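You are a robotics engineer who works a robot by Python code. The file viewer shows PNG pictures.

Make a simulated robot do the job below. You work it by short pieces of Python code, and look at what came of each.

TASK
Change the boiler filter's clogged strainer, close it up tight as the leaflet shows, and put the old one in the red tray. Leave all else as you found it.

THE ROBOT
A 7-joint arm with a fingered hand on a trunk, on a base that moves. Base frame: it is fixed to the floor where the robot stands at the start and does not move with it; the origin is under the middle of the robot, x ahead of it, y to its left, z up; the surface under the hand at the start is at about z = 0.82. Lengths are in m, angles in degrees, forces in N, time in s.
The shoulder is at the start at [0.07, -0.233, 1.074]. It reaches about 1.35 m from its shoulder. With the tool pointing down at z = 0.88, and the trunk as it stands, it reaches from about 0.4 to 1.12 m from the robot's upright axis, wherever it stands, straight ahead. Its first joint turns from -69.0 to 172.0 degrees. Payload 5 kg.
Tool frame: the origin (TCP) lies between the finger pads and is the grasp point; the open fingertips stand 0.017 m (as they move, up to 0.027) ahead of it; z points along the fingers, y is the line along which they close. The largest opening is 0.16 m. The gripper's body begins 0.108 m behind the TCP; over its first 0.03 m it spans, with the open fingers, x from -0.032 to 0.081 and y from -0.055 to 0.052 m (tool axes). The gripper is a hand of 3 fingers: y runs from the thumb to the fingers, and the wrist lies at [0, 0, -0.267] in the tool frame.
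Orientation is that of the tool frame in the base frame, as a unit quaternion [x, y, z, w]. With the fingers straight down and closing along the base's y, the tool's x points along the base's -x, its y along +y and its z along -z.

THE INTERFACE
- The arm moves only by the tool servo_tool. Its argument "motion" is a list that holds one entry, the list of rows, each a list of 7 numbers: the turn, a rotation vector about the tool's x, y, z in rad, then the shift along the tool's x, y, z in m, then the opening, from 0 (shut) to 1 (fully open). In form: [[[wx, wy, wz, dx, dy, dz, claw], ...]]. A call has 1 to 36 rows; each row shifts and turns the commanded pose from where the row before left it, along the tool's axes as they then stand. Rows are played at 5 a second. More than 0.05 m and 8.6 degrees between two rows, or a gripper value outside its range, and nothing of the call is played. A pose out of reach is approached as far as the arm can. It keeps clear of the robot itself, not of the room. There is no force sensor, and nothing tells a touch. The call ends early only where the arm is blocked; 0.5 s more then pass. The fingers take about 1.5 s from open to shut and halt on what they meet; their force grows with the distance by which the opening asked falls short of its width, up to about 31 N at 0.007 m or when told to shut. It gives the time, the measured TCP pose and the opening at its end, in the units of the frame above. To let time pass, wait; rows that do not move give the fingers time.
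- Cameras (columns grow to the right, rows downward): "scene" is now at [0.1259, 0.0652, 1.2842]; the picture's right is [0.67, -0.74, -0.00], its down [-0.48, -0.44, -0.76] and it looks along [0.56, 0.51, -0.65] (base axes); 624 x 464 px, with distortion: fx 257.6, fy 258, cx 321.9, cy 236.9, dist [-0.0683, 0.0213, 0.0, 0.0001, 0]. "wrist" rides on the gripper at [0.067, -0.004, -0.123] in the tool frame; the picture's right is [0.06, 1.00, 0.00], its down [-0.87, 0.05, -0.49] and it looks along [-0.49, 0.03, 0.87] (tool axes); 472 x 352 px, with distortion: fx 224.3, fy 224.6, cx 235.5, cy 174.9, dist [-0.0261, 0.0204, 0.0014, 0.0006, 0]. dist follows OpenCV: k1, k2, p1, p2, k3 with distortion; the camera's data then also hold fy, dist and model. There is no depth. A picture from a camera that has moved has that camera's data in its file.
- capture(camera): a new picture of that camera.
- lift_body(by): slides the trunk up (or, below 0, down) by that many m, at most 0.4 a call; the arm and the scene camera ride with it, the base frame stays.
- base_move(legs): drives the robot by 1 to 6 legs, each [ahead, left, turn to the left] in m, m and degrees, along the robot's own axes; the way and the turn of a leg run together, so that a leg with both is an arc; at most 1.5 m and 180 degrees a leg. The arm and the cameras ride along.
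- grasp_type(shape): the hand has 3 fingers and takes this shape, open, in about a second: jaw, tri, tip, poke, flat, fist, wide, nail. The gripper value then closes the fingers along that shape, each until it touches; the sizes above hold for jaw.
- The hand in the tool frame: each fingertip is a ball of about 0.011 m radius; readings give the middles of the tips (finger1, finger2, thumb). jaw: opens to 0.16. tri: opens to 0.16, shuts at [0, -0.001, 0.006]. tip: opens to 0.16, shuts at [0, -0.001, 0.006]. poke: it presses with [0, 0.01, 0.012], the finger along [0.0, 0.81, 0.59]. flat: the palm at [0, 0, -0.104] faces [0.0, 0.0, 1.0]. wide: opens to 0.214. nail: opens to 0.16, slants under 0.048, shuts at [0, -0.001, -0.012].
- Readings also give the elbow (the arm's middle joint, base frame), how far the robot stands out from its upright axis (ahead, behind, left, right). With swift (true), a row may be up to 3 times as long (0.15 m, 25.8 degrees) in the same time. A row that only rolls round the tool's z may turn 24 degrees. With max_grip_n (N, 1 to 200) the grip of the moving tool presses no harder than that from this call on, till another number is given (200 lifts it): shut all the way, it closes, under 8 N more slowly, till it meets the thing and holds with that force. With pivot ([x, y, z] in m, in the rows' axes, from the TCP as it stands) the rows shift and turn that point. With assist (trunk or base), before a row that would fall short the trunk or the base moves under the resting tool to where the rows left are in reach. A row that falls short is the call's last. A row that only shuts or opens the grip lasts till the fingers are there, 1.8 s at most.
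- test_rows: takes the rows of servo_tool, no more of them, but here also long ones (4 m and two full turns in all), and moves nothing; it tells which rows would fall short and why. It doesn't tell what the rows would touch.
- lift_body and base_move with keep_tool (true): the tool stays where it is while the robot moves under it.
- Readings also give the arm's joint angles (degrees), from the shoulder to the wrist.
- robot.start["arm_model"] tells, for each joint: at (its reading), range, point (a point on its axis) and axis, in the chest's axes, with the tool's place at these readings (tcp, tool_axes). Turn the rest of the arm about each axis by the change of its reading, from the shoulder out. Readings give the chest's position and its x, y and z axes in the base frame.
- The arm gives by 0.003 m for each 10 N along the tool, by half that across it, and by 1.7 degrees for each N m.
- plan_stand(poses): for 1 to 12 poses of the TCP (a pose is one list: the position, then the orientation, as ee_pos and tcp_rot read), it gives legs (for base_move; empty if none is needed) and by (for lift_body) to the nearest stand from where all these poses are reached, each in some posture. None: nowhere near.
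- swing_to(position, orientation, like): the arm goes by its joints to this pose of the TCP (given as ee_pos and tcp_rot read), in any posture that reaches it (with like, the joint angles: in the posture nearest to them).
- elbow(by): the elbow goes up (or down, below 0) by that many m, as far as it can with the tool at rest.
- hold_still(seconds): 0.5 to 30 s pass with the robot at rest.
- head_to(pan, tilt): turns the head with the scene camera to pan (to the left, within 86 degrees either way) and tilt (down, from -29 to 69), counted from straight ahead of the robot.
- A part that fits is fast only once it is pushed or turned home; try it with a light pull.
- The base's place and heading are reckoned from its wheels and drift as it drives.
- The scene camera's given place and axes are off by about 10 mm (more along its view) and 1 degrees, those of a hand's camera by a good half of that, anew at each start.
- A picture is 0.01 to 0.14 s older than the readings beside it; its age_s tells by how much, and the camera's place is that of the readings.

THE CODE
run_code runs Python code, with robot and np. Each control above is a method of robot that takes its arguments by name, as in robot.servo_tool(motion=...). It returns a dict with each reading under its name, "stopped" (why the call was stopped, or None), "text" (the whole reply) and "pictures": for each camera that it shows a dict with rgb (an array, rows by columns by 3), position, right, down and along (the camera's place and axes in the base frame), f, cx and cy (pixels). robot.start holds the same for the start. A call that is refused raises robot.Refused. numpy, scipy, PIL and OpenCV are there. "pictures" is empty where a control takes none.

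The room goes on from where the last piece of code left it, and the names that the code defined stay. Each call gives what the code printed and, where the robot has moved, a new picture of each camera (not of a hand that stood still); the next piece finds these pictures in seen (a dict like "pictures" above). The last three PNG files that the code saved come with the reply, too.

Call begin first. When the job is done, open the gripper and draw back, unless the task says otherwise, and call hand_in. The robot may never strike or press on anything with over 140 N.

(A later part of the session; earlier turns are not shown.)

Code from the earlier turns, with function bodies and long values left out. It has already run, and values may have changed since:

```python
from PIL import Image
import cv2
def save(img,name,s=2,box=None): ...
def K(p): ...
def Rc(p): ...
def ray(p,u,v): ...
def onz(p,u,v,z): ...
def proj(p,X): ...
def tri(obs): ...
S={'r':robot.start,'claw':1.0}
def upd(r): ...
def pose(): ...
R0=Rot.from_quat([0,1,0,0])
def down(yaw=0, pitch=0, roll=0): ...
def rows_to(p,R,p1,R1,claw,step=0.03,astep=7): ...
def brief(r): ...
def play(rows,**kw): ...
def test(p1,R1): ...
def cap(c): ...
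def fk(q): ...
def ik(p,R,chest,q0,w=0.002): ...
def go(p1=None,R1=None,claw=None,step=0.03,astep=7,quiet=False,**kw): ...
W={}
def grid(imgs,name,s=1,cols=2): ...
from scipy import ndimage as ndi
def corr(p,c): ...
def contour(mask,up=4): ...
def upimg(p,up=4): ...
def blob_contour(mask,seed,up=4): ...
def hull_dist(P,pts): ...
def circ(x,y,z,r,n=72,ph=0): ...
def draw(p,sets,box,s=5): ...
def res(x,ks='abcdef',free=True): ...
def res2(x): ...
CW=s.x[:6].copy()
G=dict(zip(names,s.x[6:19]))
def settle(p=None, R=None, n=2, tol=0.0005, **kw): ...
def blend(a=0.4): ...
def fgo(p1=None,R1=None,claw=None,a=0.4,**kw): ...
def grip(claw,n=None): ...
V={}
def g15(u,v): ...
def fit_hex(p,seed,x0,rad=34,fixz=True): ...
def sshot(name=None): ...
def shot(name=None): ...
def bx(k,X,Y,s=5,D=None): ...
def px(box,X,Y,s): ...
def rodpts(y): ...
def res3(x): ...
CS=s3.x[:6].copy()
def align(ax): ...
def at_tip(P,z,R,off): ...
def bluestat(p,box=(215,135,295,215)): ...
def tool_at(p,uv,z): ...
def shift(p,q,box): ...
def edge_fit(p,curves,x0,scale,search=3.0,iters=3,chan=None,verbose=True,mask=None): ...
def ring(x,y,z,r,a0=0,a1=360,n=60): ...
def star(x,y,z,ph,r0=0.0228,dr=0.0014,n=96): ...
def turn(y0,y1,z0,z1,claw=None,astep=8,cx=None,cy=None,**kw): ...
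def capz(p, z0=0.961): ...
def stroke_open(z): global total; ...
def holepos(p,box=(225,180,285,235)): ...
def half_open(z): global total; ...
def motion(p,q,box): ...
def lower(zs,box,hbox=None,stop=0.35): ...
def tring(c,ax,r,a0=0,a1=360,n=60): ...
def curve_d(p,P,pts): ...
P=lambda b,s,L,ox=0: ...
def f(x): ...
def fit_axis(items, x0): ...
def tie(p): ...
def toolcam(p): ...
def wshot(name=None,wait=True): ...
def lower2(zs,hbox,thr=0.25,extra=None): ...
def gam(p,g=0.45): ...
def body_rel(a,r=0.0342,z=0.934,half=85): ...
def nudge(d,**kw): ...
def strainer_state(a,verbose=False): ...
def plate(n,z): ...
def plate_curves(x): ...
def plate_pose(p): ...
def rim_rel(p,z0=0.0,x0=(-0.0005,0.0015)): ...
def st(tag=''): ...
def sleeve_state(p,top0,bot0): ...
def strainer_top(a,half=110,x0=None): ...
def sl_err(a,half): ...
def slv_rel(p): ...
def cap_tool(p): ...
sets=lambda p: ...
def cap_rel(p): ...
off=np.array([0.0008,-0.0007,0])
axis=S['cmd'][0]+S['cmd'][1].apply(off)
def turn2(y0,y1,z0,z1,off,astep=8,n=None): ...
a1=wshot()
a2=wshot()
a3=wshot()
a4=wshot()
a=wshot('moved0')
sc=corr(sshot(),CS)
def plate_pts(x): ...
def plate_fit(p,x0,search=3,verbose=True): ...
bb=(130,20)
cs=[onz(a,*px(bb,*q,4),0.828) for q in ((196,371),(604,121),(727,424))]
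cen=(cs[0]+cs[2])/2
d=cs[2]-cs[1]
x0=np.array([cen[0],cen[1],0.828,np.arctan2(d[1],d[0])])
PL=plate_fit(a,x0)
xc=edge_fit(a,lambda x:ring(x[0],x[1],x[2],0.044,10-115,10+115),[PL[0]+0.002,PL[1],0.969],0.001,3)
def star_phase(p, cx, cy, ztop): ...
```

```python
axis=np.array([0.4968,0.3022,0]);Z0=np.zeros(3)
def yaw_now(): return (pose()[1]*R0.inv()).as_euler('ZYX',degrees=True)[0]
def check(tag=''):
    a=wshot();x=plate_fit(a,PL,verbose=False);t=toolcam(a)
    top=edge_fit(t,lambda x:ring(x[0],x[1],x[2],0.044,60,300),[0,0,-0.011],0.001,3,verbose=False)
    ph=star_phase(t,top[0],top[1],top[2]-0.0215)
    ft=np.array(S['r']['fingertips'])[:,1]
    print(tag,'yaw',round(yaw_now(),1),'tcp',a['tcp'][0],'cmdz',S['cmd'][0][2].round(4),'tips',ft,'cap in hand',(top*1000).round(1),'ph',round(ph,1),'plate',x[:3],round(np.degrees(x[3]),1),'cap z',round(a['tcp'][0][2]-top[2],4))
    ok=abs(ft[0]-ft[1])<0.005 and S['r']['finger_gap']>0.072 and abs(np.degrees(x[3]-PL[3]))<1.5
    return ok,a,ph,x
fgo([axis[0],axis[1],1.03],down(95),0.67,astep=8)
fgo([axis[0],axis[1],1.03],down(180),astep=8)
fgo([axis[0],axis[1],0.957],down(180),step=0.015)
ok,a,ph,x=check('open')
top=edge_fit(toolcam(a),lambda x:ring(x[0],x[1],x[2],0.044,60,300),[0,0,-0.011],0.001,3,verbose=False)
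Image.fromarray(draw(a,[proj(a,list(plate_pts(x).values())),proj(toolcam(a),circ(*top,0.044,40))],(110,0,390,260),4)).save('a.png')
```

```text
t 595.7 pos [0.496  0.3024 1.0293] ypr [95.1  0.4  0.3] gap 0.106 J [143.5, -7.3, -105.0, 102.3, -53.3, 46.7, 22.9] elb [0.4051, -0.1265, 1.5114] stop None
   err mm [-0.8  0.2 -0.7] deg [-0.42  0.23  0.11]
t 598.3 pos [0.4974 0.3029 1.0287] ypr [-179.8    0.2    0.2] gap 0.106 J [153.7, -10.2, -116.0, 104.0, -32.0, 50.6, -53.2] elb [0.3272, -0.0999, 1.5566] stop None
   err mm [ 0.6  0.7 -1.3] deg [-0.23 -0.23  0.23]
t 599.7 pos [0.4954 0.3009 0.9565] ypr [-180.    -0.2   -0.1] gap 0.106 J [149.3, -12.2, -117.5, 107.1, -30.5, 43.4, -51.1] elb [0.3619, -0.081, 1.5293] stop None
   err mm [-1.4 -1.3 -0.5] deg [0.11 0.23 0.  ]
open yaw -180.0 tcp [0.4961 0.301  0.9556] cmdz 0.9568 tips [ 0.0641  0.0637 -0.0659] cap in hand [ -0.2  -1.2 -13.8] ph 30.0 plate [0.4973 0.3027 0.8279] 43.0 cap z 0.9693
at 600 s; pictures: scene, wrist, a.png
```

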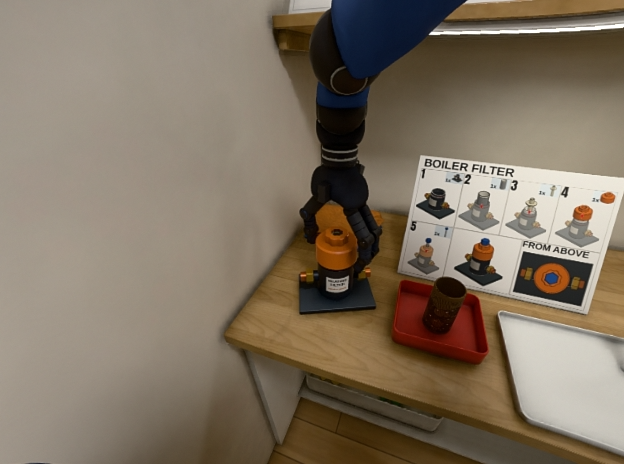

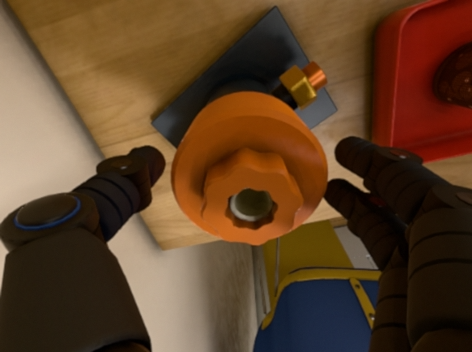

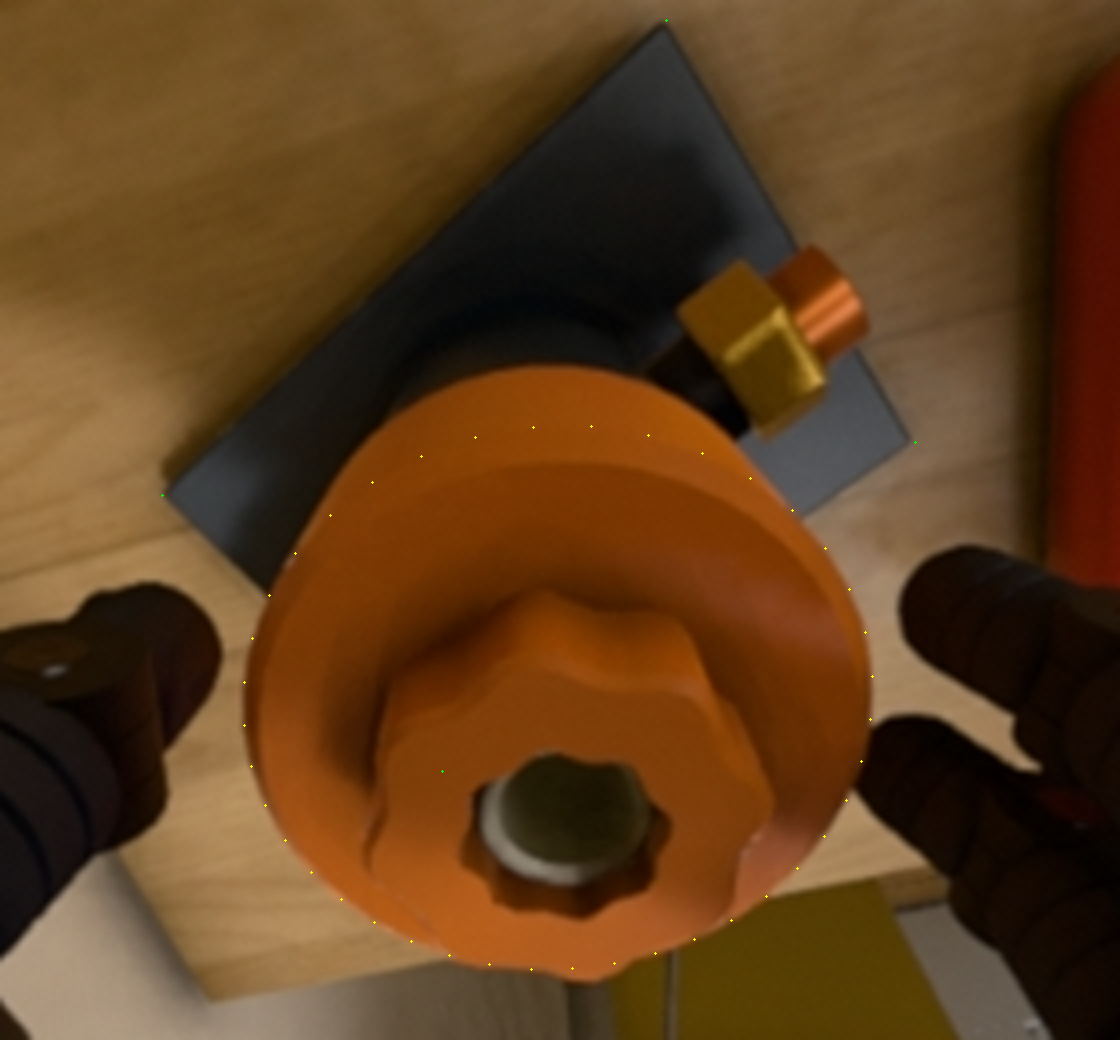

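```python
grip(0.0,15);ok,a,ph,x=check('grip')
z=0.956;y=180
ims=[]
for d in (10,20,30,30,30,30,30):
    turn2(y,y-d,z,z-d*0.0032/360,Z0,astep=6);y-=d;z-=d*0.0032/360
    ok,a,ph,x=check();ims.append(draw(a,[],(160,80,340,260),2))
    if not ok: print('halt');break
grid(ims,'a.png',1,4)
```

```text
t 602.2 pos [0.4961 0.3014 0.9543] ypr [-180.    -0.2   -0.1] gap 0.0766 J [149.2, -12.2, -117.5, 107.0, -30.4, 43.4, -51.0] elb [0.3619, -0.081, 1.5293] stop None
   tips [[0.0145, 0.0477, 0.0061], [-0.0154, 0.046, 0.0059], [-0.0001, -0.0515, 0.0059]]
grip yaw -180.0 tcp [0.4961 0.301  0.9552] cmdz 0.9568 tips [ 0.0477  0.046  -0.0515] cap in hand [ -2.9   0.1 -11.8] ph 31.2 plate [0.4974 0.3025 0.8279] 43.0 cap z 0.9669
turn-> 170 z 0.9543 err mm [-0.8 -0.3 -1.6] deg [0.02 0.23 0.02] gap 0.0765
 yaw 169.9 tcp [0.4957 0.3019 0.9547] cmdz 0.9559 tips [ 0.0477  0.046  -0.0515] cap in hand [ -2.6  -0.  -12. ] ph 30.8 plate [0.4973 0.3028 0.8272] 43.0 cap z 0.9667
turn-> 150 z 0.9562 err mm [-1.4  0.9  0.5] deg [-0.11  0.03 -0.13] gap 0.0765
 yaw 149.9 tcp [0.4953 0.3027 0.9562] cmdz 0.9557 tips [ 0.0477  0.046  -0.0515] cap in hand [ -2.1   0.1 -12.3] ph 30.6 plate [ -57.1552  -97.704  -300.3163] 13.9 cap z 0.9685
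halt
at 606 s; pictures: scene, wrist, a.png
```

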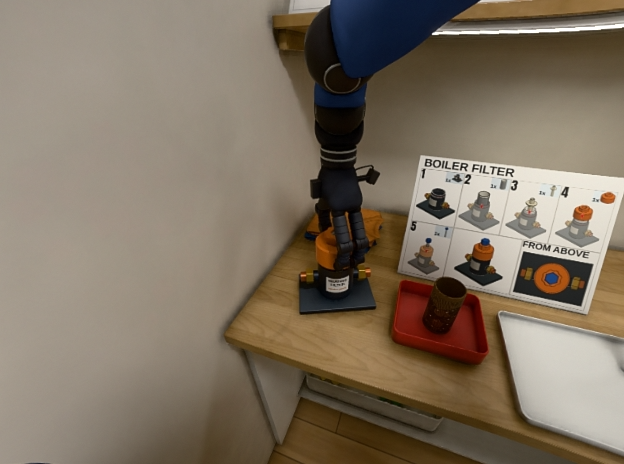

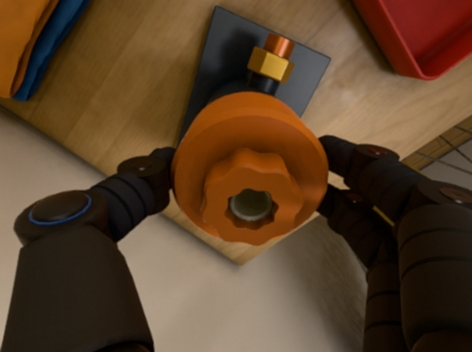

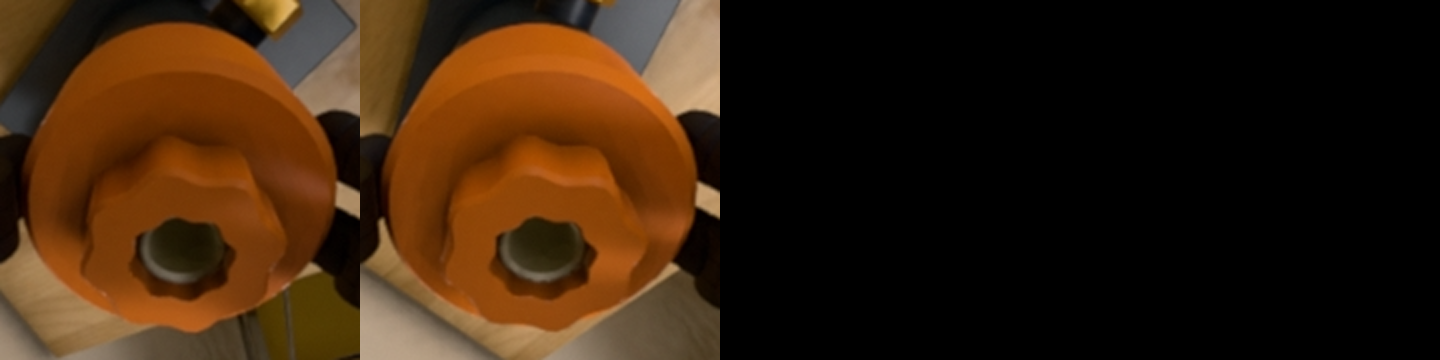

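```python
SREF=sshot()
def plate_moved():
    s=sshot();m0=motion(SREF,s,(385,335,440,360));return motion(SREF,s,(293,300,318,320))-m0,motion(SREF,s,(360,296,383,316))-m0
def check(tag=''):
    a=wshot();t=toolcam(a)
    top=edge_fit(t,lambda x:ring(x[0],x[1],x[2],0.044,60,300),[-0.001,0,-0.012],0.001,3,verbose=False)
    ph=star_phase(t,top[0],top[1],top[2]-0.0215)
    ft=np.array(S['r']['fingertips'])[:,1];m1,m2=plate_moved()
    print(tag,'yaw',round(yaw_now(),1),'tcp',a['tcp'][0],'cmdz',S['cmd'][0][2].round(4),'tips',ft,'cap in hand',(top*1000).round(1),'ph',round(ph,1),'plate px',m1.round(1),m2.round(1),'cap z',round(a['tcp'][0][2]-top[2],4))
    ok=abs(ft[0]-ft[1])<0.005 and S['r']['finger_gap']>0.072 and max(np.abs(m1).max(),np.abs(m2).max())<0.7
    return ok,a,ph
def turn2(y0,y1,z0,z1,off=Z0,astep=8,n=None,quiet=True):
    n=n or max(1,int(np.ceil(abs(y1-y0)/32)));rows=[];p,R=S['cmd']
    for i in range(1,n+1):
        R1=down(y0+(y1-y0)*i/n);p1=np.array([axis[0],axis[1],z0+(z1-z0)*i/n])-R1.apply(off);rows+=rows_to(p,R,p1,R1,S['claw'],0.03,astep);p,R=p1,R1
    r=play(rows)
    if r['stopped']: S['cmd']=pose();print(r['text'])
    else: S['cmd']=(p,R)
turned=30
def cw(steps,ims=None):
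    global y,z,turned
    for d in steps:
        turn2(y,y-d,z,z-d*0.0032/360,astep=6);y-=d;z-=d*0.0032/360;turned+=d
        ok,a,ph=check(str(turned))
        if ims is not None: ims.append(draw(a,[],(160,80,340,260),2))
        if not ok: print('halt');return False
    return True
z-=0.001;ims=[]
cw([30]*5,ims);grid(ims,'a.png',1,3)
```

```text
60 yaw 120.4 tcp [0.4956 0.3037 0.9545] cmdz 0.9545 tips [ 0.0477  0.046  -0.0515] cap in hand [  0.2  -1.2 -14.7] ph 30.0 plate px [-0.   0.4] [-0.1  0.5] cap z 0.9693
90 yaw 89.8 tcp [0.4966 0.3038 0.9547] cmdz 0.9542 tips [ 0.0477  0.0468 -0.0515] cap in hand [ -5.   -0.4 -10.1] ph 30.9 plate px [0.7 0.8] [0.5 0.9] cap z 0.9647
halt
at 610 s; pictures: scene, wrist, a.png
```

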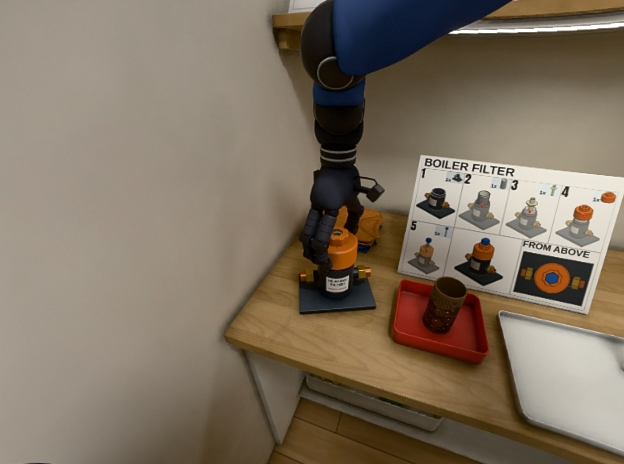

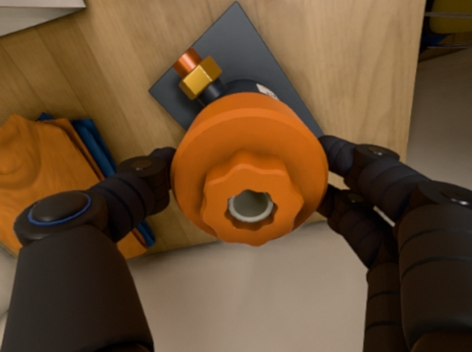

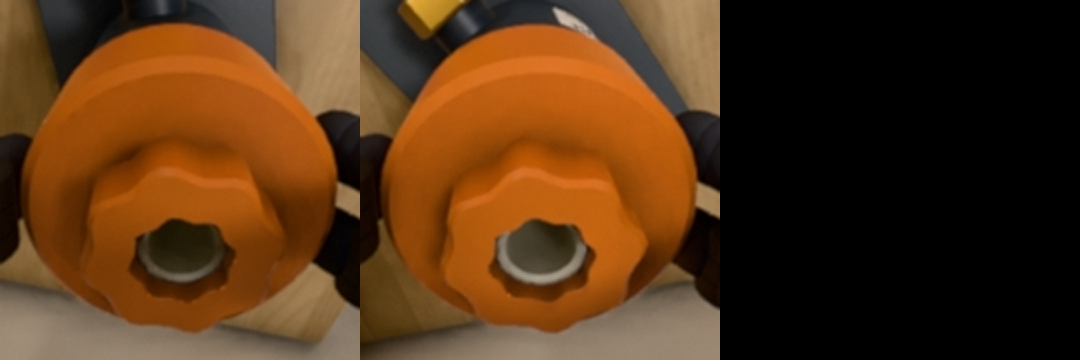

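```python
s=sshot()
for b in ((385,335,440,360),(410,170,480,260),(293,300,318,320),(360,296,383,316),(215,320,260,360)): print(b,motion(SREF,s,b).round(2))
a=wshot();print(plate_fit(a,PL,verbose=False))
```

```text
(385, 335, 440, 360) [-0.79 -0.96]
(410, 170, 480, 260) [ 0.13 -0.34]
(293, 300, 318, 320) [-0.09 -0.14]
(360, 296, 383, 316) [-0.29 -0.07]
(215, 320, 260, 360) [-0.2  -0.08]
[0.4981 0.3022 0.8303 0.7481]
at 610 s; pictures: scene, wrist
```

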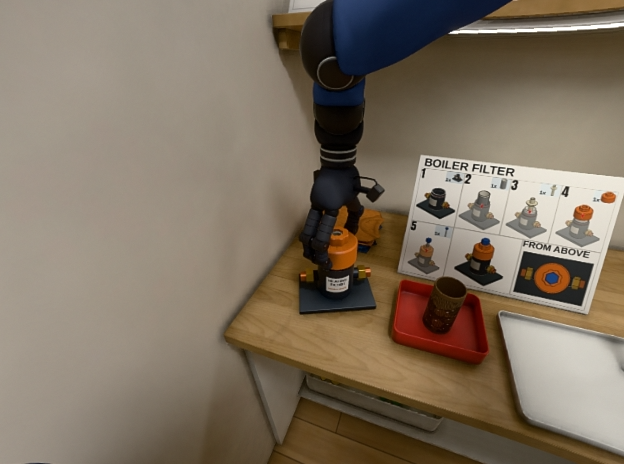

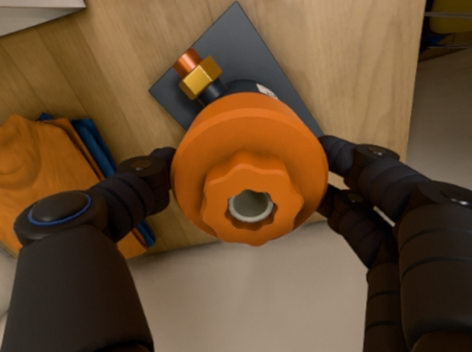

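```python
def plate_moved():
    s=sshot();m0=motion(SREF,s,(215,320,260,360));return motion(SREF,s,(293,300,318,320))-m0,motion(SREF,s,(360,296,383,316))-m0
ims=[]
cw([30]*3,ims)
a1=wshot();z1=a1['tcp'][0][2]
nudge([0,0,0.005]);a2=wshot();print('pull: rise',a2['tcp'][0][2]-z1,motion(a1,a2,(225,180,285,230)),motion(a1,a2,(150,10,330,90)))
nudge([0,0,-0.004]);z+=0.001
grid(ims+[draw(a2,[],(160,80,340,260),2)],'a.png',1,4)
```

```text
120 yaw 60.1 tcp [0.4977 0.3042 0.9541] cmdz 0.9539 tips [ 0.0477  0.0468 -0.0515] cap in hand [ -1.8   0.  -12.8] ph 30.7 plate px [ 0.1 -0.2] [-0.2 -0.1] cap z 0.967
150 yaw 29.5 tcp [0.4987 0.3044 0.9543] cmdz 0.9537 tips [ 0.0477  0.0468 -0.0515] cap in hand [ -0.7  -1.1 -14.6] ph 30.7 plate px [ 0.1 -0.2] [-0.2 -0.1] cap z 0.969
180 yaw -0.2 tcp [0.4992 0.302  0.953 ] cmdz 0.9534 tips [ 0.0491  0.0488 -0.0512] cap in hand [ -0.3   0.1 -14.9] ph 29.5 plate px [ 0.2 -0.2] [-0.2 -0.1] cap z 0.9679
pull: rise 0.0022670885247972894 [ 0.1109 -1.0428] [ 0.1564 -0.0064]
at 618 s; pictures: scene, wrist, a.png
```

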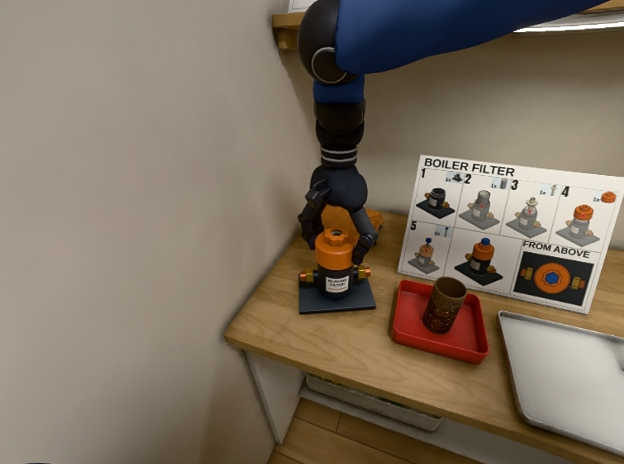

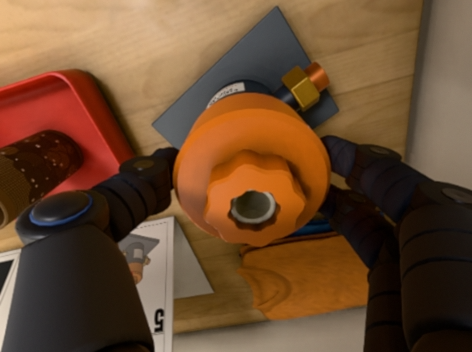

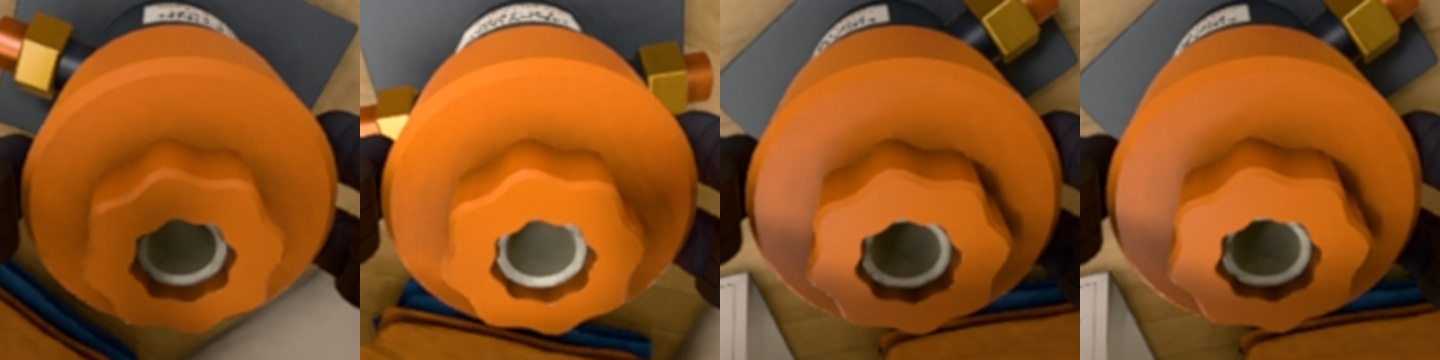

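```python
axis=np.array([0.4976,0.3020,0])
def regrip(n=15,y1=180):
    global y,z
    grip(0.67);turn2(y,y1,z,z,astep=16);y=y1
    a=wshot();S['cmd']=(S['cmd'][0]+0.5*np.array([0,0,a['tcp'][0][2]-S['cmd'][0][2]]),S['cmd'][1]);z=S['cmd'][0][2]
    grip(0.0,n);check('regrip')
ims=[]
for k in range(2):
    regrip()
    if not cw([45]*4,ims): break
grid(ims,'a.png',1,4)
```

```text
t 623.5 pos [0.4966 0.3028 0.9545] ypr [-0.1 -0.1  0. ] gap 0.1031 J [129.3, -7.2, -97.7, 104.2, -66.6, 34.1, 116.1] elb [0.4995, -0.1262, 1.4211] stop None
   tips [[0.0148, 0.0637, 0.0062], [-0.015, 0.064, 0.0065], [0.0, -0.0648, 0.0054]]
t 629.0 pos [0.4977 0.3039 0.954 ] ypr [180.   -0.1   0.1] gap 0.0766 J [148.9, -12.3, -117.2, 106.7, -31.3, 43.4, -51.4] elb [0.3648, -0.0778, 1.5287] stop None
   tips [[0.0148, 0.0489, 0.0063], [-0.0151, 0.0481, 0.0059], [-0.0006, -0.0514, 0.0049]]
regrip yaw 180.0 tcp [0.4967 0.3035 0.954 ] cmdz 0.9543 tips [ 0.0489  0.0481 -0.0514] cap in hand [ -0.6  -0.1 -14.5] ph 29.9 plate px [-0.  0.] [ 0.1 -0. ] cap z 0.9685
225 yaw 135.1 tcp [0.4963 0.3027 0.9533] cmdz 0.9539 tips [ 0.0485  0.0479 -0.0521] cap in hand [ -0.8  -0.7 -14.4] ph 30.1 plate px [ 0.1 -0. ] [ 0.1 -0. ] cap z 0.9677
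270 yaw 89.7 tcp [0.4965 0.3033 0.9535] cmdz 0.9535 tips [ 0.0485  0.0479 -0.0521] cap in hand [ -0.7  -0.5 -14.2] ph 30.6 plate px [ 0.1 -0. ] [-0.1  0.1] cap z 0.9676
315 yaw 45.2 tcp [0.4981 0.3041 0.9536] cmdz 0.9531 tips [ 0.0492  0.0475 -0.0502] cap in hand [ -1.1  -0.1 -14.5] ph 32.3 plate px [ 0.1 -0.1] [-0.2 -0. ] cap z 0.9681
360 yaw 0.3 tcp [0.498  0.3026 0.9529] cmdz 0.9527 tips [ 0.0492  0.0475 -0.0502] cap in hand [ -1.1  -0.2 -14.2] ph 29.6 plate px [ 0.2 -0.1] [-0.1 -0.1] cap z 0.9671
t 641.2 pos [0.4984 0.3025 0.9543] ypr [ 0.2 -0.2 -0.1] gap 0.105 J [129.4, -7.3, -97.8, 104.1, -66.5, 34.1, 115.7] elb [0.5019, -0.1233, 1.421] stop None
   tips [[0.0152, 0.0635, 0.0069], [-0.0149, 0.0649, 0.0069], [-0.0003, -0.0662, 0.0056]]
t 646.8 pos [0.4984 0.3022 0.9539] ypr [179.9   0.3  -0.1] gap 0.0768 J [148.6, -12.0, -116.7, 107.0, -32.2, 42.7, -51.7] elb [0.3651, -0.0827, 1.5269] stop None
   tips [[0.015, 0.048, 0.0058], [-0.0153, 0.0473, 0.0063], [0.0006, -0.0517, 0.0047]]
regrip yaw 179.9 tcp [0.4972 0.302  0.9536] cmdz 0.9533 tips [ 0.048   0.0473 -0.0517] cap in hand [ -1.5  -0.9 -13.4] ph 30.4 plate px [-0. -0.] [ 0.1 -0.1] cap z 0.967
405 yaw 135.0 tcp [0.4975 0.3021 0.9534] cmdz 0.9529 tips [ 0.048   0.0483 -0.0517] cap in hand [ -1.4  -0.5 -12.9] ph 30.3 plate px [ 0. -0.] [-0.2 -0. ] cap z 0.9663
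450 yaw 89.8 tcp [0.4978 0.3026 0.9537] cmdz 0.9525 tips [ 0.0482  0.0483 -0.0517] cap in hand [ -1.4  -0.5 -12.7] ph 30.6 plate px [ 0.  -0.1] [-0.2  0.1] cap z 0.9663
495 yaw 44.9 tcp [0.4976 0.3031 0.9528] cmdz 0.9521 tips [ 0.0482  0.0483 -0.0505] cap in hand [ -1.9  -0.4 -12.9] ph 32.1 plate px [ 0.1 -0.1] [-0.2 -0.1] cap z 0.9657
540 yaw 0.1 tcp [0.4977 0.3017 0.9533] cmdz 0.9517 tips [ 0.0488  0.0483 -0.0505] cap in hand [ -1.4   0.1 -12.8] ph 29.8 plate px [ 0.  -0.1] [-0.3  0.1] cap z 0.9661
at 657 s; pictures: scene, wrist, a.png
```

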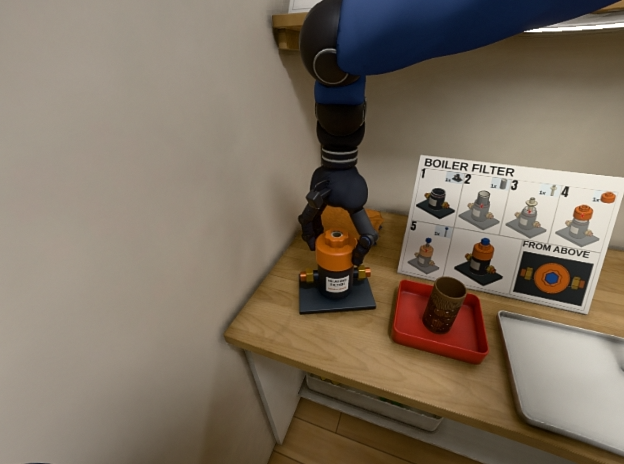

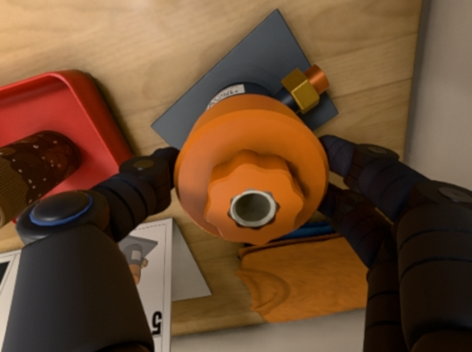

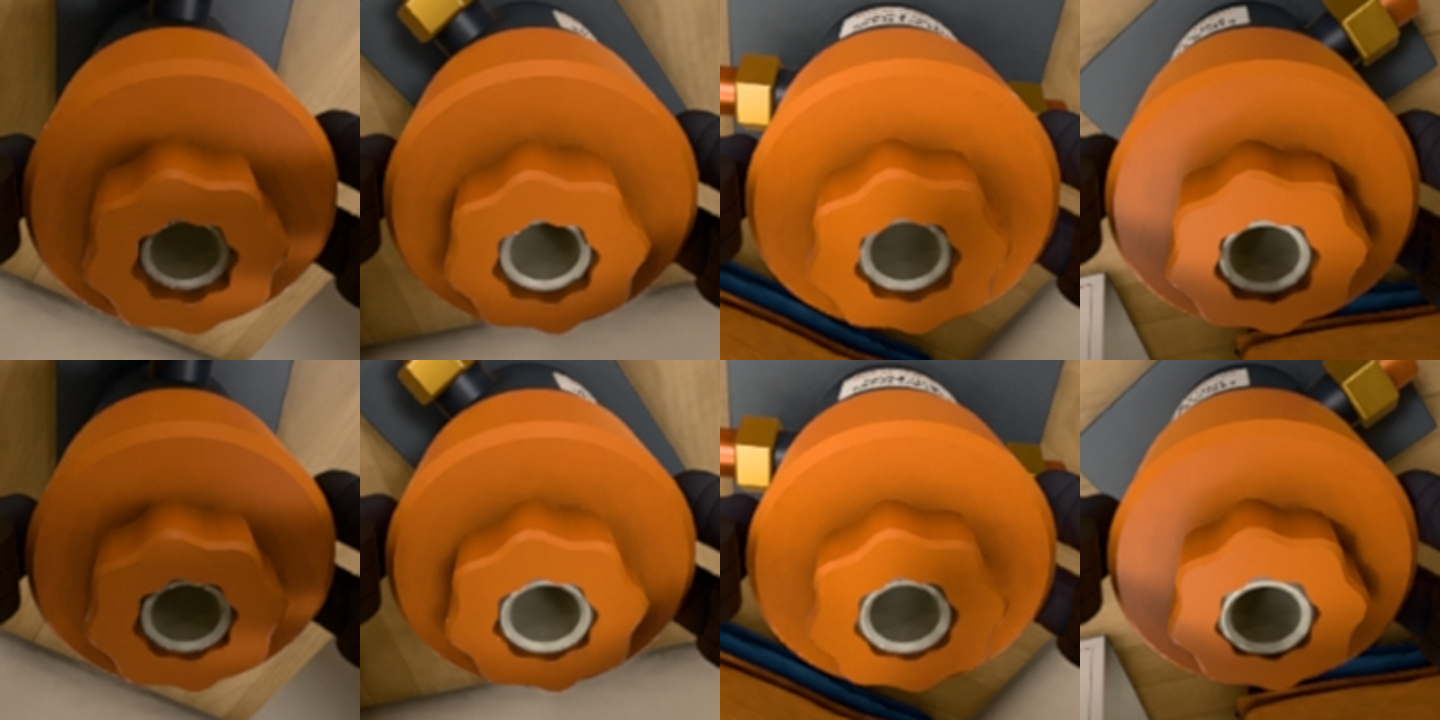

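```python
ims=[]
regrip();cw([45]*4,ims)
grid(ims,'a.png',1,4)
```

```text
t 658.8 pos [0.4987 0.3017 0.9544] ypr [0.3 0.1 0.1] gap 0.1034 J [128.9, -7.1, -97.5, 104.0, -66.8, 34.1, 115.5] elb [0.5033, -0.1265, 1.4195] stop None
   tips [[0.0147, 0.064, 0.0056], [-0.0161, 0.0644, 0.006], [0.0002, -0.0645, 0.005]]
t 664.3 pos [0.4983 0.3023 0.9545] ypr [-179.9    0.1    0. ] gap 0.0768 J [148.5, -11.9, -116.6, 106.9, -32.5, 42.8, -52.0] elb [0.3664, -0.0839, 1.5282] stop None
   tips [[0.015, 0.0467, 0.0063], [-0.0151, 0.0462, 0.0066], [0.0005, -0.0533, 0.0058]]
regrip yaw -179.9 tcp [0.4968 0.3022 0.954 ] cmdz 0.9529 tips [ 0.0467  0.0462 -0.0533] cap in hand [ -1.5  -1.5 -11.8] ph 30.4 plate px [0. 0.] [ 0.1 -0.1] cap z 0.9659
585 yaw 135.3 tcp [0.4971 0.3017 0.9539] cmdz 0.9525 tips [ 0.0467  0.0462 -0.051 ] cap in hand [ -1.6  -1.4 -11.5] ph 31.6 plate px [ 0. -0.] [-0.  0.] cap z 0.9654
630 yaw 90.5 tcp [0.4966 0.3031 0.9531] cmdz 0.9521 tips [ 0.0467  0.0462 -0.051 ] cap in hand [ -1.6  -1.2 -11.5] ph 30.8 plate px [ 0.2 -0. ] [-0.1  0.1] cap z 0.9646
675 yaw 45.3 tcp [0.4967 0.3033 0.9531] cmdz 0.9517 tips [ 0.0487  0.0484 -0.051 ] cap in hand [ -1.7  -0.7 -11.7] ph 31.8 plate px [ 0.1 -0.1] [ 0. -0.] cap z 0.9649
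720 yaw 0.3 tcp [0.4976 0.303  0.9528] cmdz 0.9513 tips [ 0.0487  0.0484 -0.051 ] cap in hand [ -1.6  -0.6 -11.4] ph 30.1 plate px [ 0.1 -0.1] [-0.1  0. ] cap z 0.9642
at 674 s; pictures: scene, wrist, a.png
```

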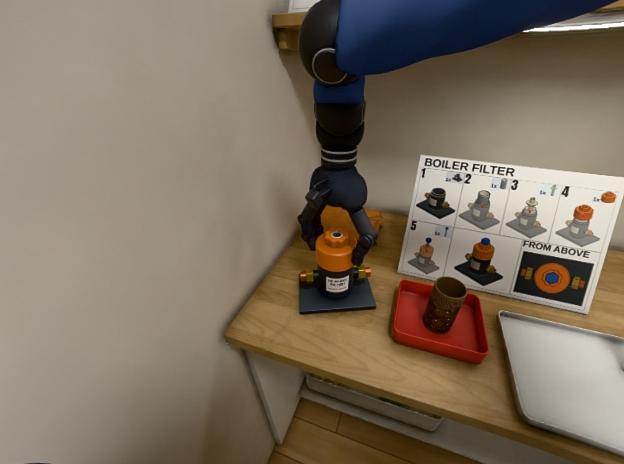

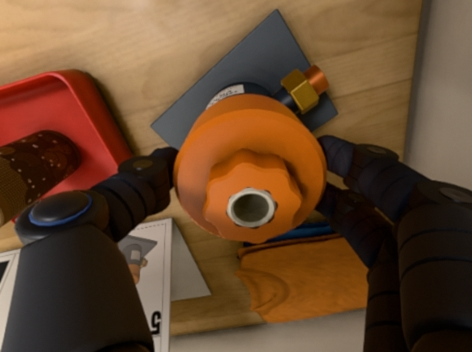

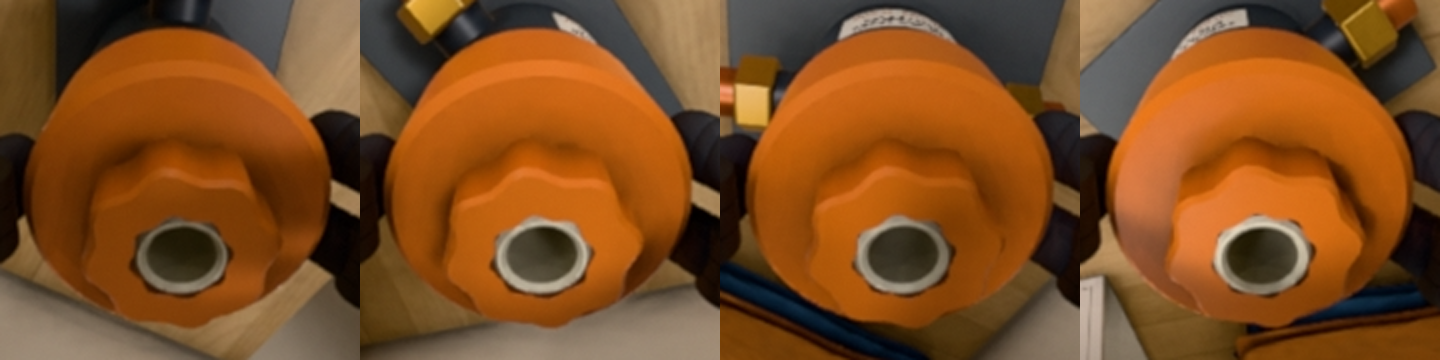

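```python
def cw(steps,ims=None):
    global y,z,turned
    ph0=None
    for d in steps:
        turn2(y,y-d,z,z-d*0.003/360,astep=5);y-=d;z-=d*0.003/360;turned+=d
        ok,a,ph=check(str(turned))
        if ims is not None: ims.append(draw(a,[],(160,80,340,260),2))
        if ph0 is None: ph0=PH0
        if abs((ph-ph0+22.5)%45-22.5)>3.5 or abs((yaw_now()-y+180)%360-180)>1.2: ok=False
        if not ok: print('halt');return False
    return True
PH0=30.7;ims=[]
regrip(20);cw([15]*12,ims)
grid(ims,'a.png',1,4)
```

```text
t 676.2 pos [0.497  0.3023 0.9547] ypr [0.3 0.1 0.2] gap 0.1042 J [128.9, -7.1, -97.5, 104.0, -67.0, 34.1, 115.3] elb [0.5015, -0.1256, 1.4167] stop None
   tips [[0.0151, 0.0643, 0.0076], [-0.0147, 0.0642, 0.0069], [0.0006, -0.0653, 0.0047]]
t 681.8 pos [0.4979 0.3009 0.9535] ypr [-179.5    0.1    0.2] gap 0.0761 J [148.3, -12.0, -116.6, 106.8, -32.5, 43.1, -52.4] elb [0.3655, -0.0842, 1.5301] stop None
   tips [[0.0146, 0.0476, 0.0057], [-0.0146, 0.0476, 0.0052], [0.0006, -0.0522, 0.0048]]
regrip yaw -179.5 tcp [0.4973 0.3012 0.9536] cmdz 0.9527 tips [ 0.0476  0.0476 -0.0522] cap in hand [-1.1 -0.9 -9.8] ph 30.1 plate px [ 0.  -0.1] [-0.  -0.1] cap z 0.9634
735 yaw 165.3 tcp [0.4969 0.3017 0.9536] cmdz 0.9526 tips [ 0.0476  0.0476 -0.0522] cap in hand [-1.2 -0.7 -9.7] ph 29.3 plate px [ 0.  -0.1] [ 0.1 -0.1] cap z 0.9633
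750 yaw 150.1 tcp [0.4977 0.3009 0.9537] cmdz 0.9525 tips [ 0.0476  0.0476 -0.0522] cap in hand [-1.  -0.7 -9.4] ph 32.2 plate px [ 0.  -0.1] [ 0.1 -0. ] cap z 0.9631
765 yaw 135.2 tcp [0.4972 0.3022 0.9534] cmdz 0.9524 tips [ 0.0476  0.0476 -0.0522] cap in hand [-1.1 -0.7 -9.5] ph 30.9 plate px [ 0.1 -0.1] [ 0.  -0.1] cap z 0.9629
780 yaw 120.4 tcp [0.497  0.302  0.9538] cmdz 0.9522 tips [ 0.0476  0.0476 -0.0522] cap in hand [-1.2 -0.7 -9.5] ph 30.9 plate px [ 0.1 -0.1] [-0.  0.] cap z 0.9633
795 yaw 105.4 tcp [0.4972 0.3022 0.9532] cmdz 0.9521 tips [ 0.0481  0.0476 -0.0522] cap in hand [-1.1 -0.9 -9.6] ph 29.8 plate px [ 0.1 -0. ] [-0.2  0.1] cap z 0.9627
810 yaw 90.5 tcp [0.4964 0.3028 0.9534] cmdz 0.952 tips [ 0.0481  0.0476 -0.0522] cap in hand [-1.1 -0.9 -9.5] ph 30.9 plate px [ 0.1 -0.1] [-0.1  0. ] cap z 0.9629
825 yaw 75.3 tcp [0.4958 0.3027 0.9536] cmdz 0.9519 tips [ 0.0481  0.0476 -0.0522] cap in hand [-1.  -0.8 -9.2] ph 30.3 plate px [ 0.1 -0.1] [-0. -0.] cap z 0.9628
840 yaw 60.4 tcp [0.4966 0.3034 0.9538] cmdz 0.9517 tips [ 0.0481  0.0476 -0.0522] cap in hand [-1.4 -0.7 -9.6] ph 31.0 plate px [ 0.1 -0.1] [-0.1 -0. ] cap z 0.9634
855 yaw 45.3 tcp [0.4963 0.3034 0.9532] cmdz 0.9516 tips [ 0.0481  0.0476 -0.0515] cap in hand [-1.4 -0.7 -9.8] ph 31.4 plate px [ 0.  -0.1] [-0.2  0.1] cap z 0.963
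870 yaw 30.2 tcp [0.4967 0.3032 0.9535] cmdz 0.9515 tips [ 0.0481  0.0463 -0.0515] cap in hand [-1.4 -0.8 -9.6] ph 30.6 plate px [ 0.1 -0.1] [-0.2 -0. ] cap z 0.963
885 yaw 15.1 tcp [0.4984 0.3025 0.9534] cmdz 0.9514 tips [ 0.0481  0.0463 -0.0515] cap in hand [-1.2 -0.6 -9.6] ph 30.9 plate px [ 0.  -0.2] [-0.2 -0. ] cap z 0.963
900 yaw 0.8 tcp [0.4985 0.3029 0.9533] cmdz 0.9512 tips [ 0.0481  0.0463 -0.0515] cap in hand [-1.4 -0.5 -9.3] ph 30.2 plate px [ 0.1 -0.1] [-0.1 -0. ] cap z 0.9626
at 700 s; pictures: scene, wrist, a.png
```

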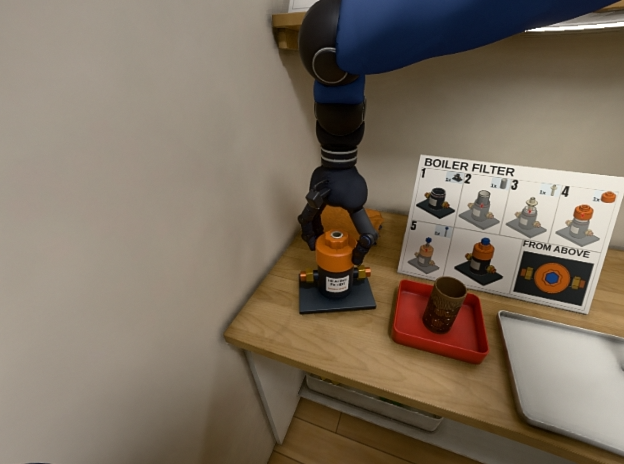

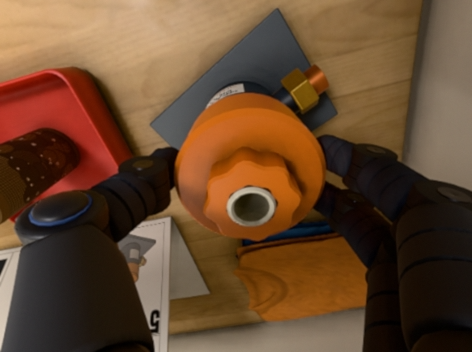

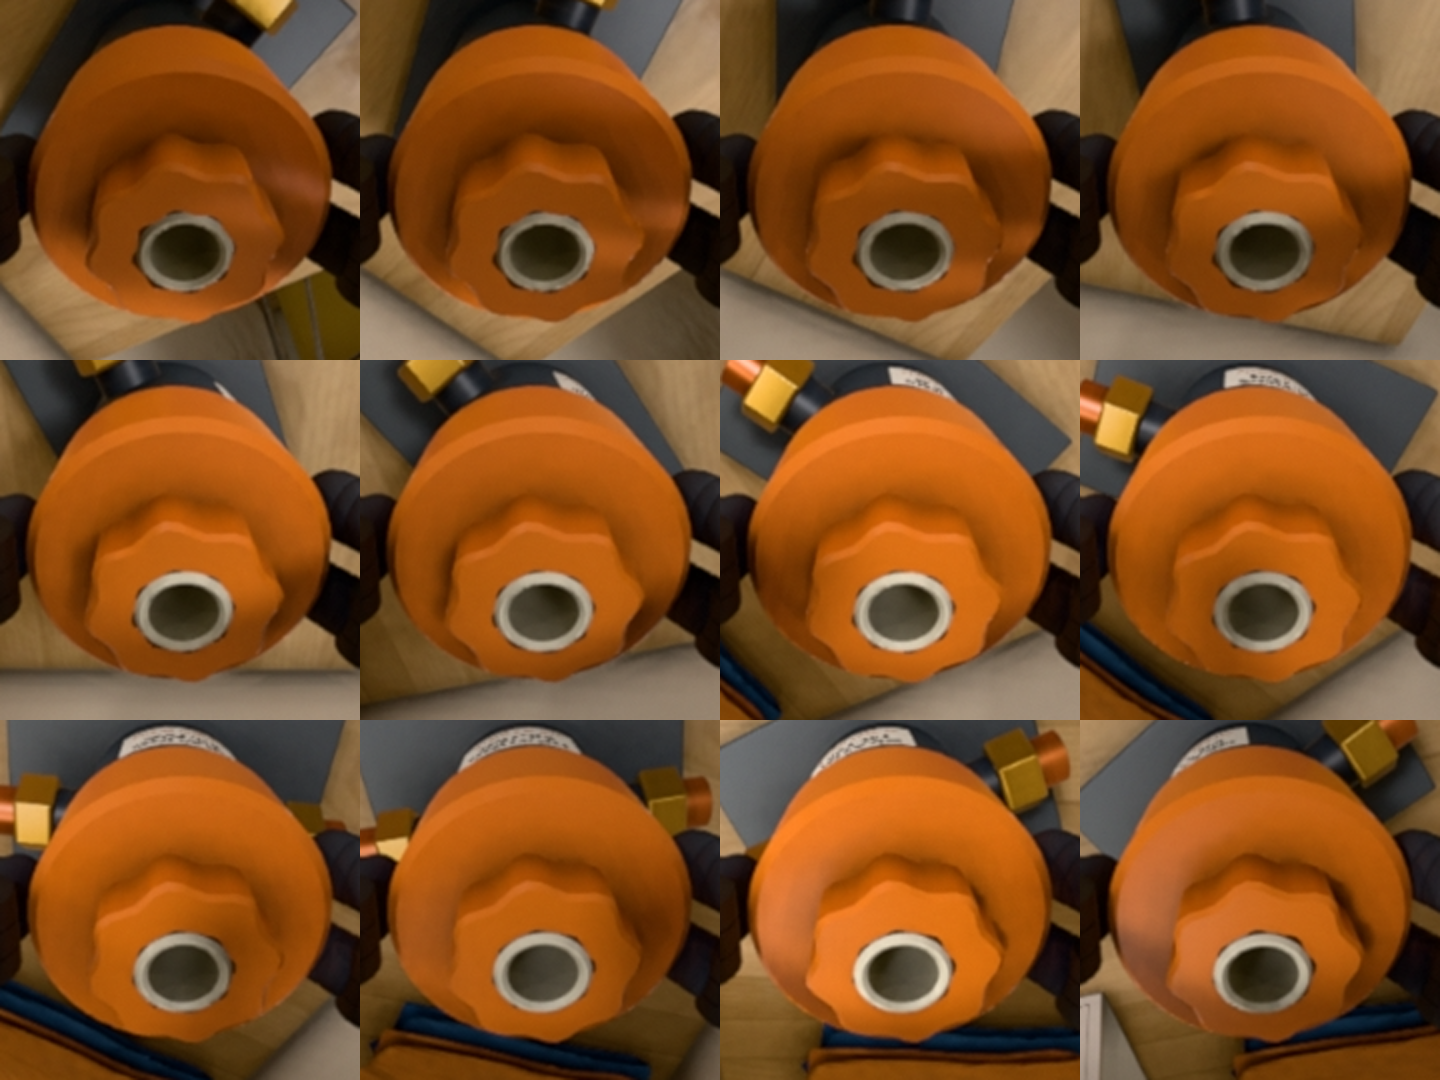

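```python
ims=[]
z-=0.002
regrip(200,90);cw([5]*6+[10]*6,ims)
grid(ims,'a.png',1,4)
```

```text
t 702.1 pos [0.4983 0.3025 0.9545] ypr [ 0.5 -0.1  0.2] gap 0.1064 J [128.7, -7.1, -97.2, 104.1, -67.3, 33.6, 115.2] elb [0.5046, -0.1261, 1.4141] stop None
   tips [[0.0149, 0.0637, 0.0059], [-0.015, 0.0641, 0.0068], [0.0006, -0.0652, 0.0051]]
t 706.3 pos [0.4976 0.3038 0.9516] ypr [90.2 -0.   0.2] gap 0.0753 J [138.1, -8.8, -106.6, 105.4, -51.5, 38.9, 30.6] elb [0.445, -0.1129, 1.4777] stop None
   tips [[0.0146, 0.0478, 0.0061], [-0.0152, 0.0483, 0.0054], [0.0002, -0.0511, 0.005]]
regrip yaw 90.2 tcp [0.4979 0.3035 0.9528] cmdz 0.9512 tips [ 0.0478  0.0474 -0.0511] cap in hand [-1.3 -0.1 -9.8] ph 30.2 plate px [ 0.1 -0. ] [-0.2  0. ] cap z 0.9626
905 yaw 85.7 tcp [0.4972 0.3035 0.952 ] cmdz 0.9511 tips [ 0.0478  0.0474 -0.0511] cap in hand [-1.4 -0.3 -9.8] ph 30.0 plate px [ 0.1 -0.1] [-0.2  0. ] cap z 0.9618
910 yaw 80.9 tcp [0.4975 0.3034 0.9522] cmdz 0.9511 tips [ 0.0478  0.0476 -0.0511] cap in hand [-1.4 -0.1 -9.9] ph 29.8 plate px [ 0.1 -0. ] [-0.1  0. ] cap z 0.9621
915 yaw 75.9 tcp [0.4978 0.3031 0.9518] cmdz 0.951 tips [ 0.0478  0.0476 -0.0511] cap in hand [-1.1 -0.2 -9.7] ph 29.8 plate px [ 0.1 -0.1] [-0.2  0. ] cap z 0.9615
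920 yaw 71.0 tcp [0.4971 0.3033 0.9519] cmdz 0.951 tips [ 0.0478  0.0472 -0.0511] cap in hand [-1.  -0.2 -9.6] ph 29.2 plate px [ 0.1 -0.1] [-0.2  0. ] cap z 0.9615
925 yaw 68.0 tcp [0.4976 0.3027 0.9516] cmdz 0.951 tips [ 0.0478  0.0479 -0.0511] cap in hand [-1.7 -0.3 -9.9] ph 26.7 plate px [ 0.2 -0.3] [-0.2  0.3] cap z 0.9615
halt
at 712 s; pictures: scene, wrist, a.png
```

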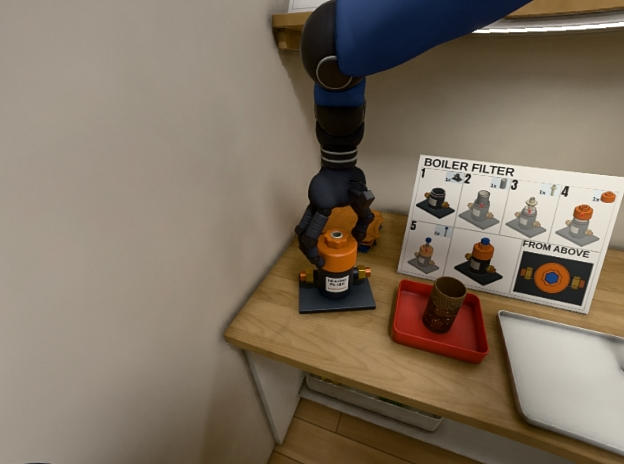

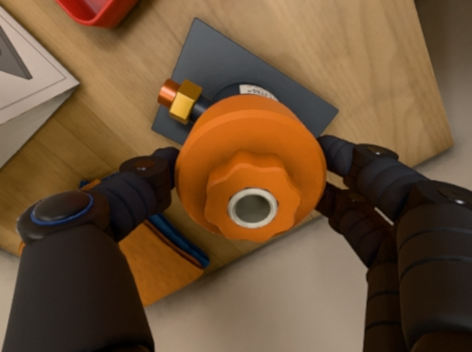

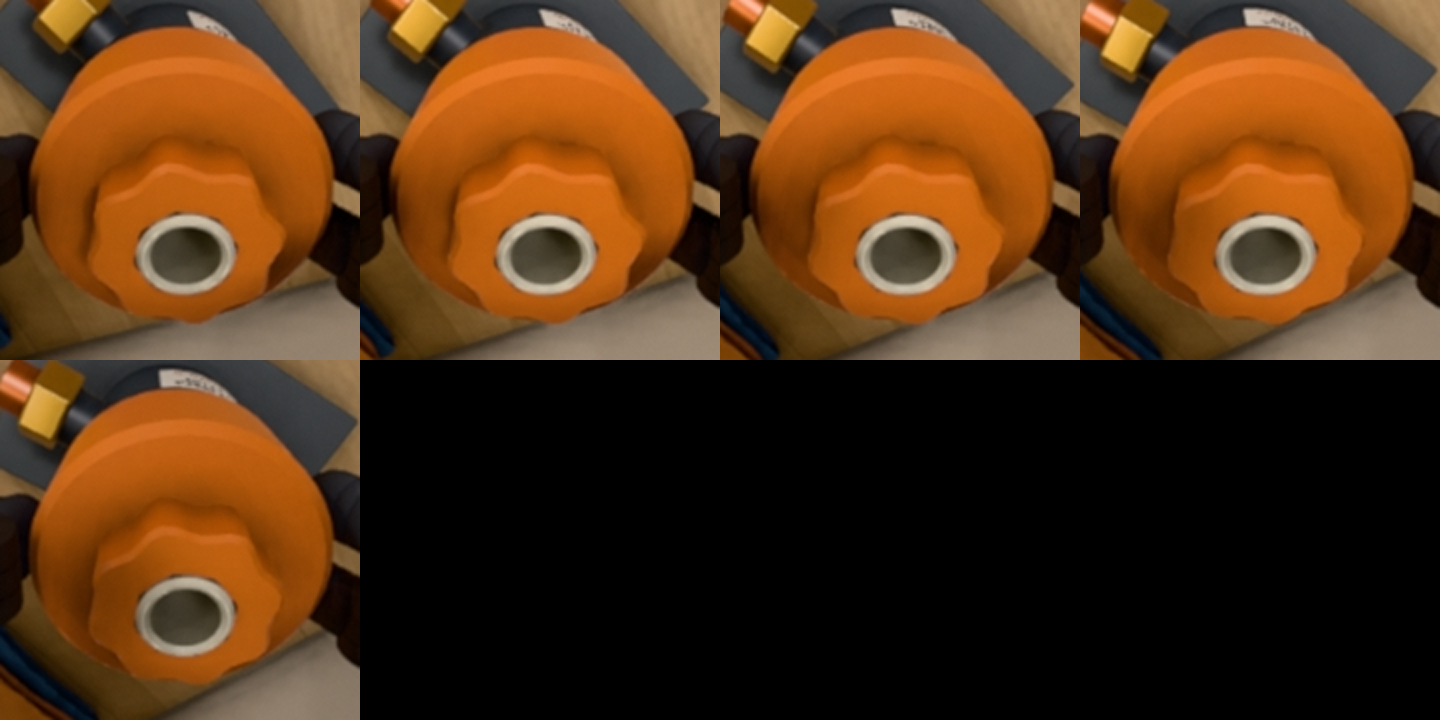

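```python
def state(tag='',PL0=None):
    global PL
    a=wshot();t=toolcam(a)
    top=edge_fit(t,lambda x:ring(x[0],x[1],x[2],0.044,60,300),[-0.001,0,-0.010],0.001,3,verbose=False)
    ph=star_phase(t,top[0],top[1],top[2]-0.0215);yw=(a['tcp'][1]*R0.inv()).as_euler('ZYX',degrees=True)[0]
    x=plate_fit(a,PL if PL0 is None else PL0,search=4,verbose=False)
    if np.linalg.norm(x[:3]-(PL if PL0 is None else PL0)[:3])<0.02: PL=x
    print(tag,'cmd',S['cmd'][0],'yaw',round(yw,1),'tcp',a['tcp'][0],'tips',np.array(S['r']['fingertips'])[:,1],'cap in hand',(top*1000).round(1),'ph',round(ph,1),'plate',x[:3],round(np.degrees(x[3]),1),'cap-vs-plate',round((yw-ph-np.degrees(x[3]))%45,1))
    return a,top
state('now')
for i in range(3):
    turn2(y,y-2,z,z,astep=2);y-=2;a,top=state(str(y))
    ft=np.array(S['r']['fingertips'])[:,1]
    if abs(ft[0]-ft[1])>0.004 or abs(top[0]+0.0015)>0.0025: print('halt');break
```

```text
now cmd [0.4976 0.302  0.951 ] yaw 67.9 tcp [0.4976 0.3027 0.9516] tips [ 0.0478  0.0479 -0.0511] cap in hand [ -1.8  -0.3 -10. ] ph 26.8 plate [0.4981 0.3023 0.8279] 42.5 cap-vs-plate 43.7
63 cmd [0.4976 0.302  0.951 ] yaw 66.0 tcp [0.4977 0.3033 0.9519] tips [ 0.0478  0.0479 -0.0511] cap in hand [ -0.9  -0.2 -10.1] ph 25.3 plate [0.4973 0.3018 0.8283] 42.3 cap-vs-plate 43.3
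61 cmd [0.4976 0.302  0.951 ] yaw 63.9 tcp [0.4982 0.3037 0.9525] tips [ 0.0478  0.0474 -0.0511] cap in hand [  0.2  -0.1 -10.1] ph 23.9 plate [0.4975 0.3015 0.8289] 41.8 cap-vs-plate 43.2
59 cmd [0.4976 0.302  0.951 ] yaw 62.1 tcp [0.498  0.3024 0.952 ] tips [ 0.0478  0.0474 -0.0511] cap in hand [  0.4  -0.2 -10.2] ph 23.4 plate [0.4971 0.2999 0.8282] 40.6 cap-vs-plate 43.2
at 716 s; pictures: scene, wrist
```

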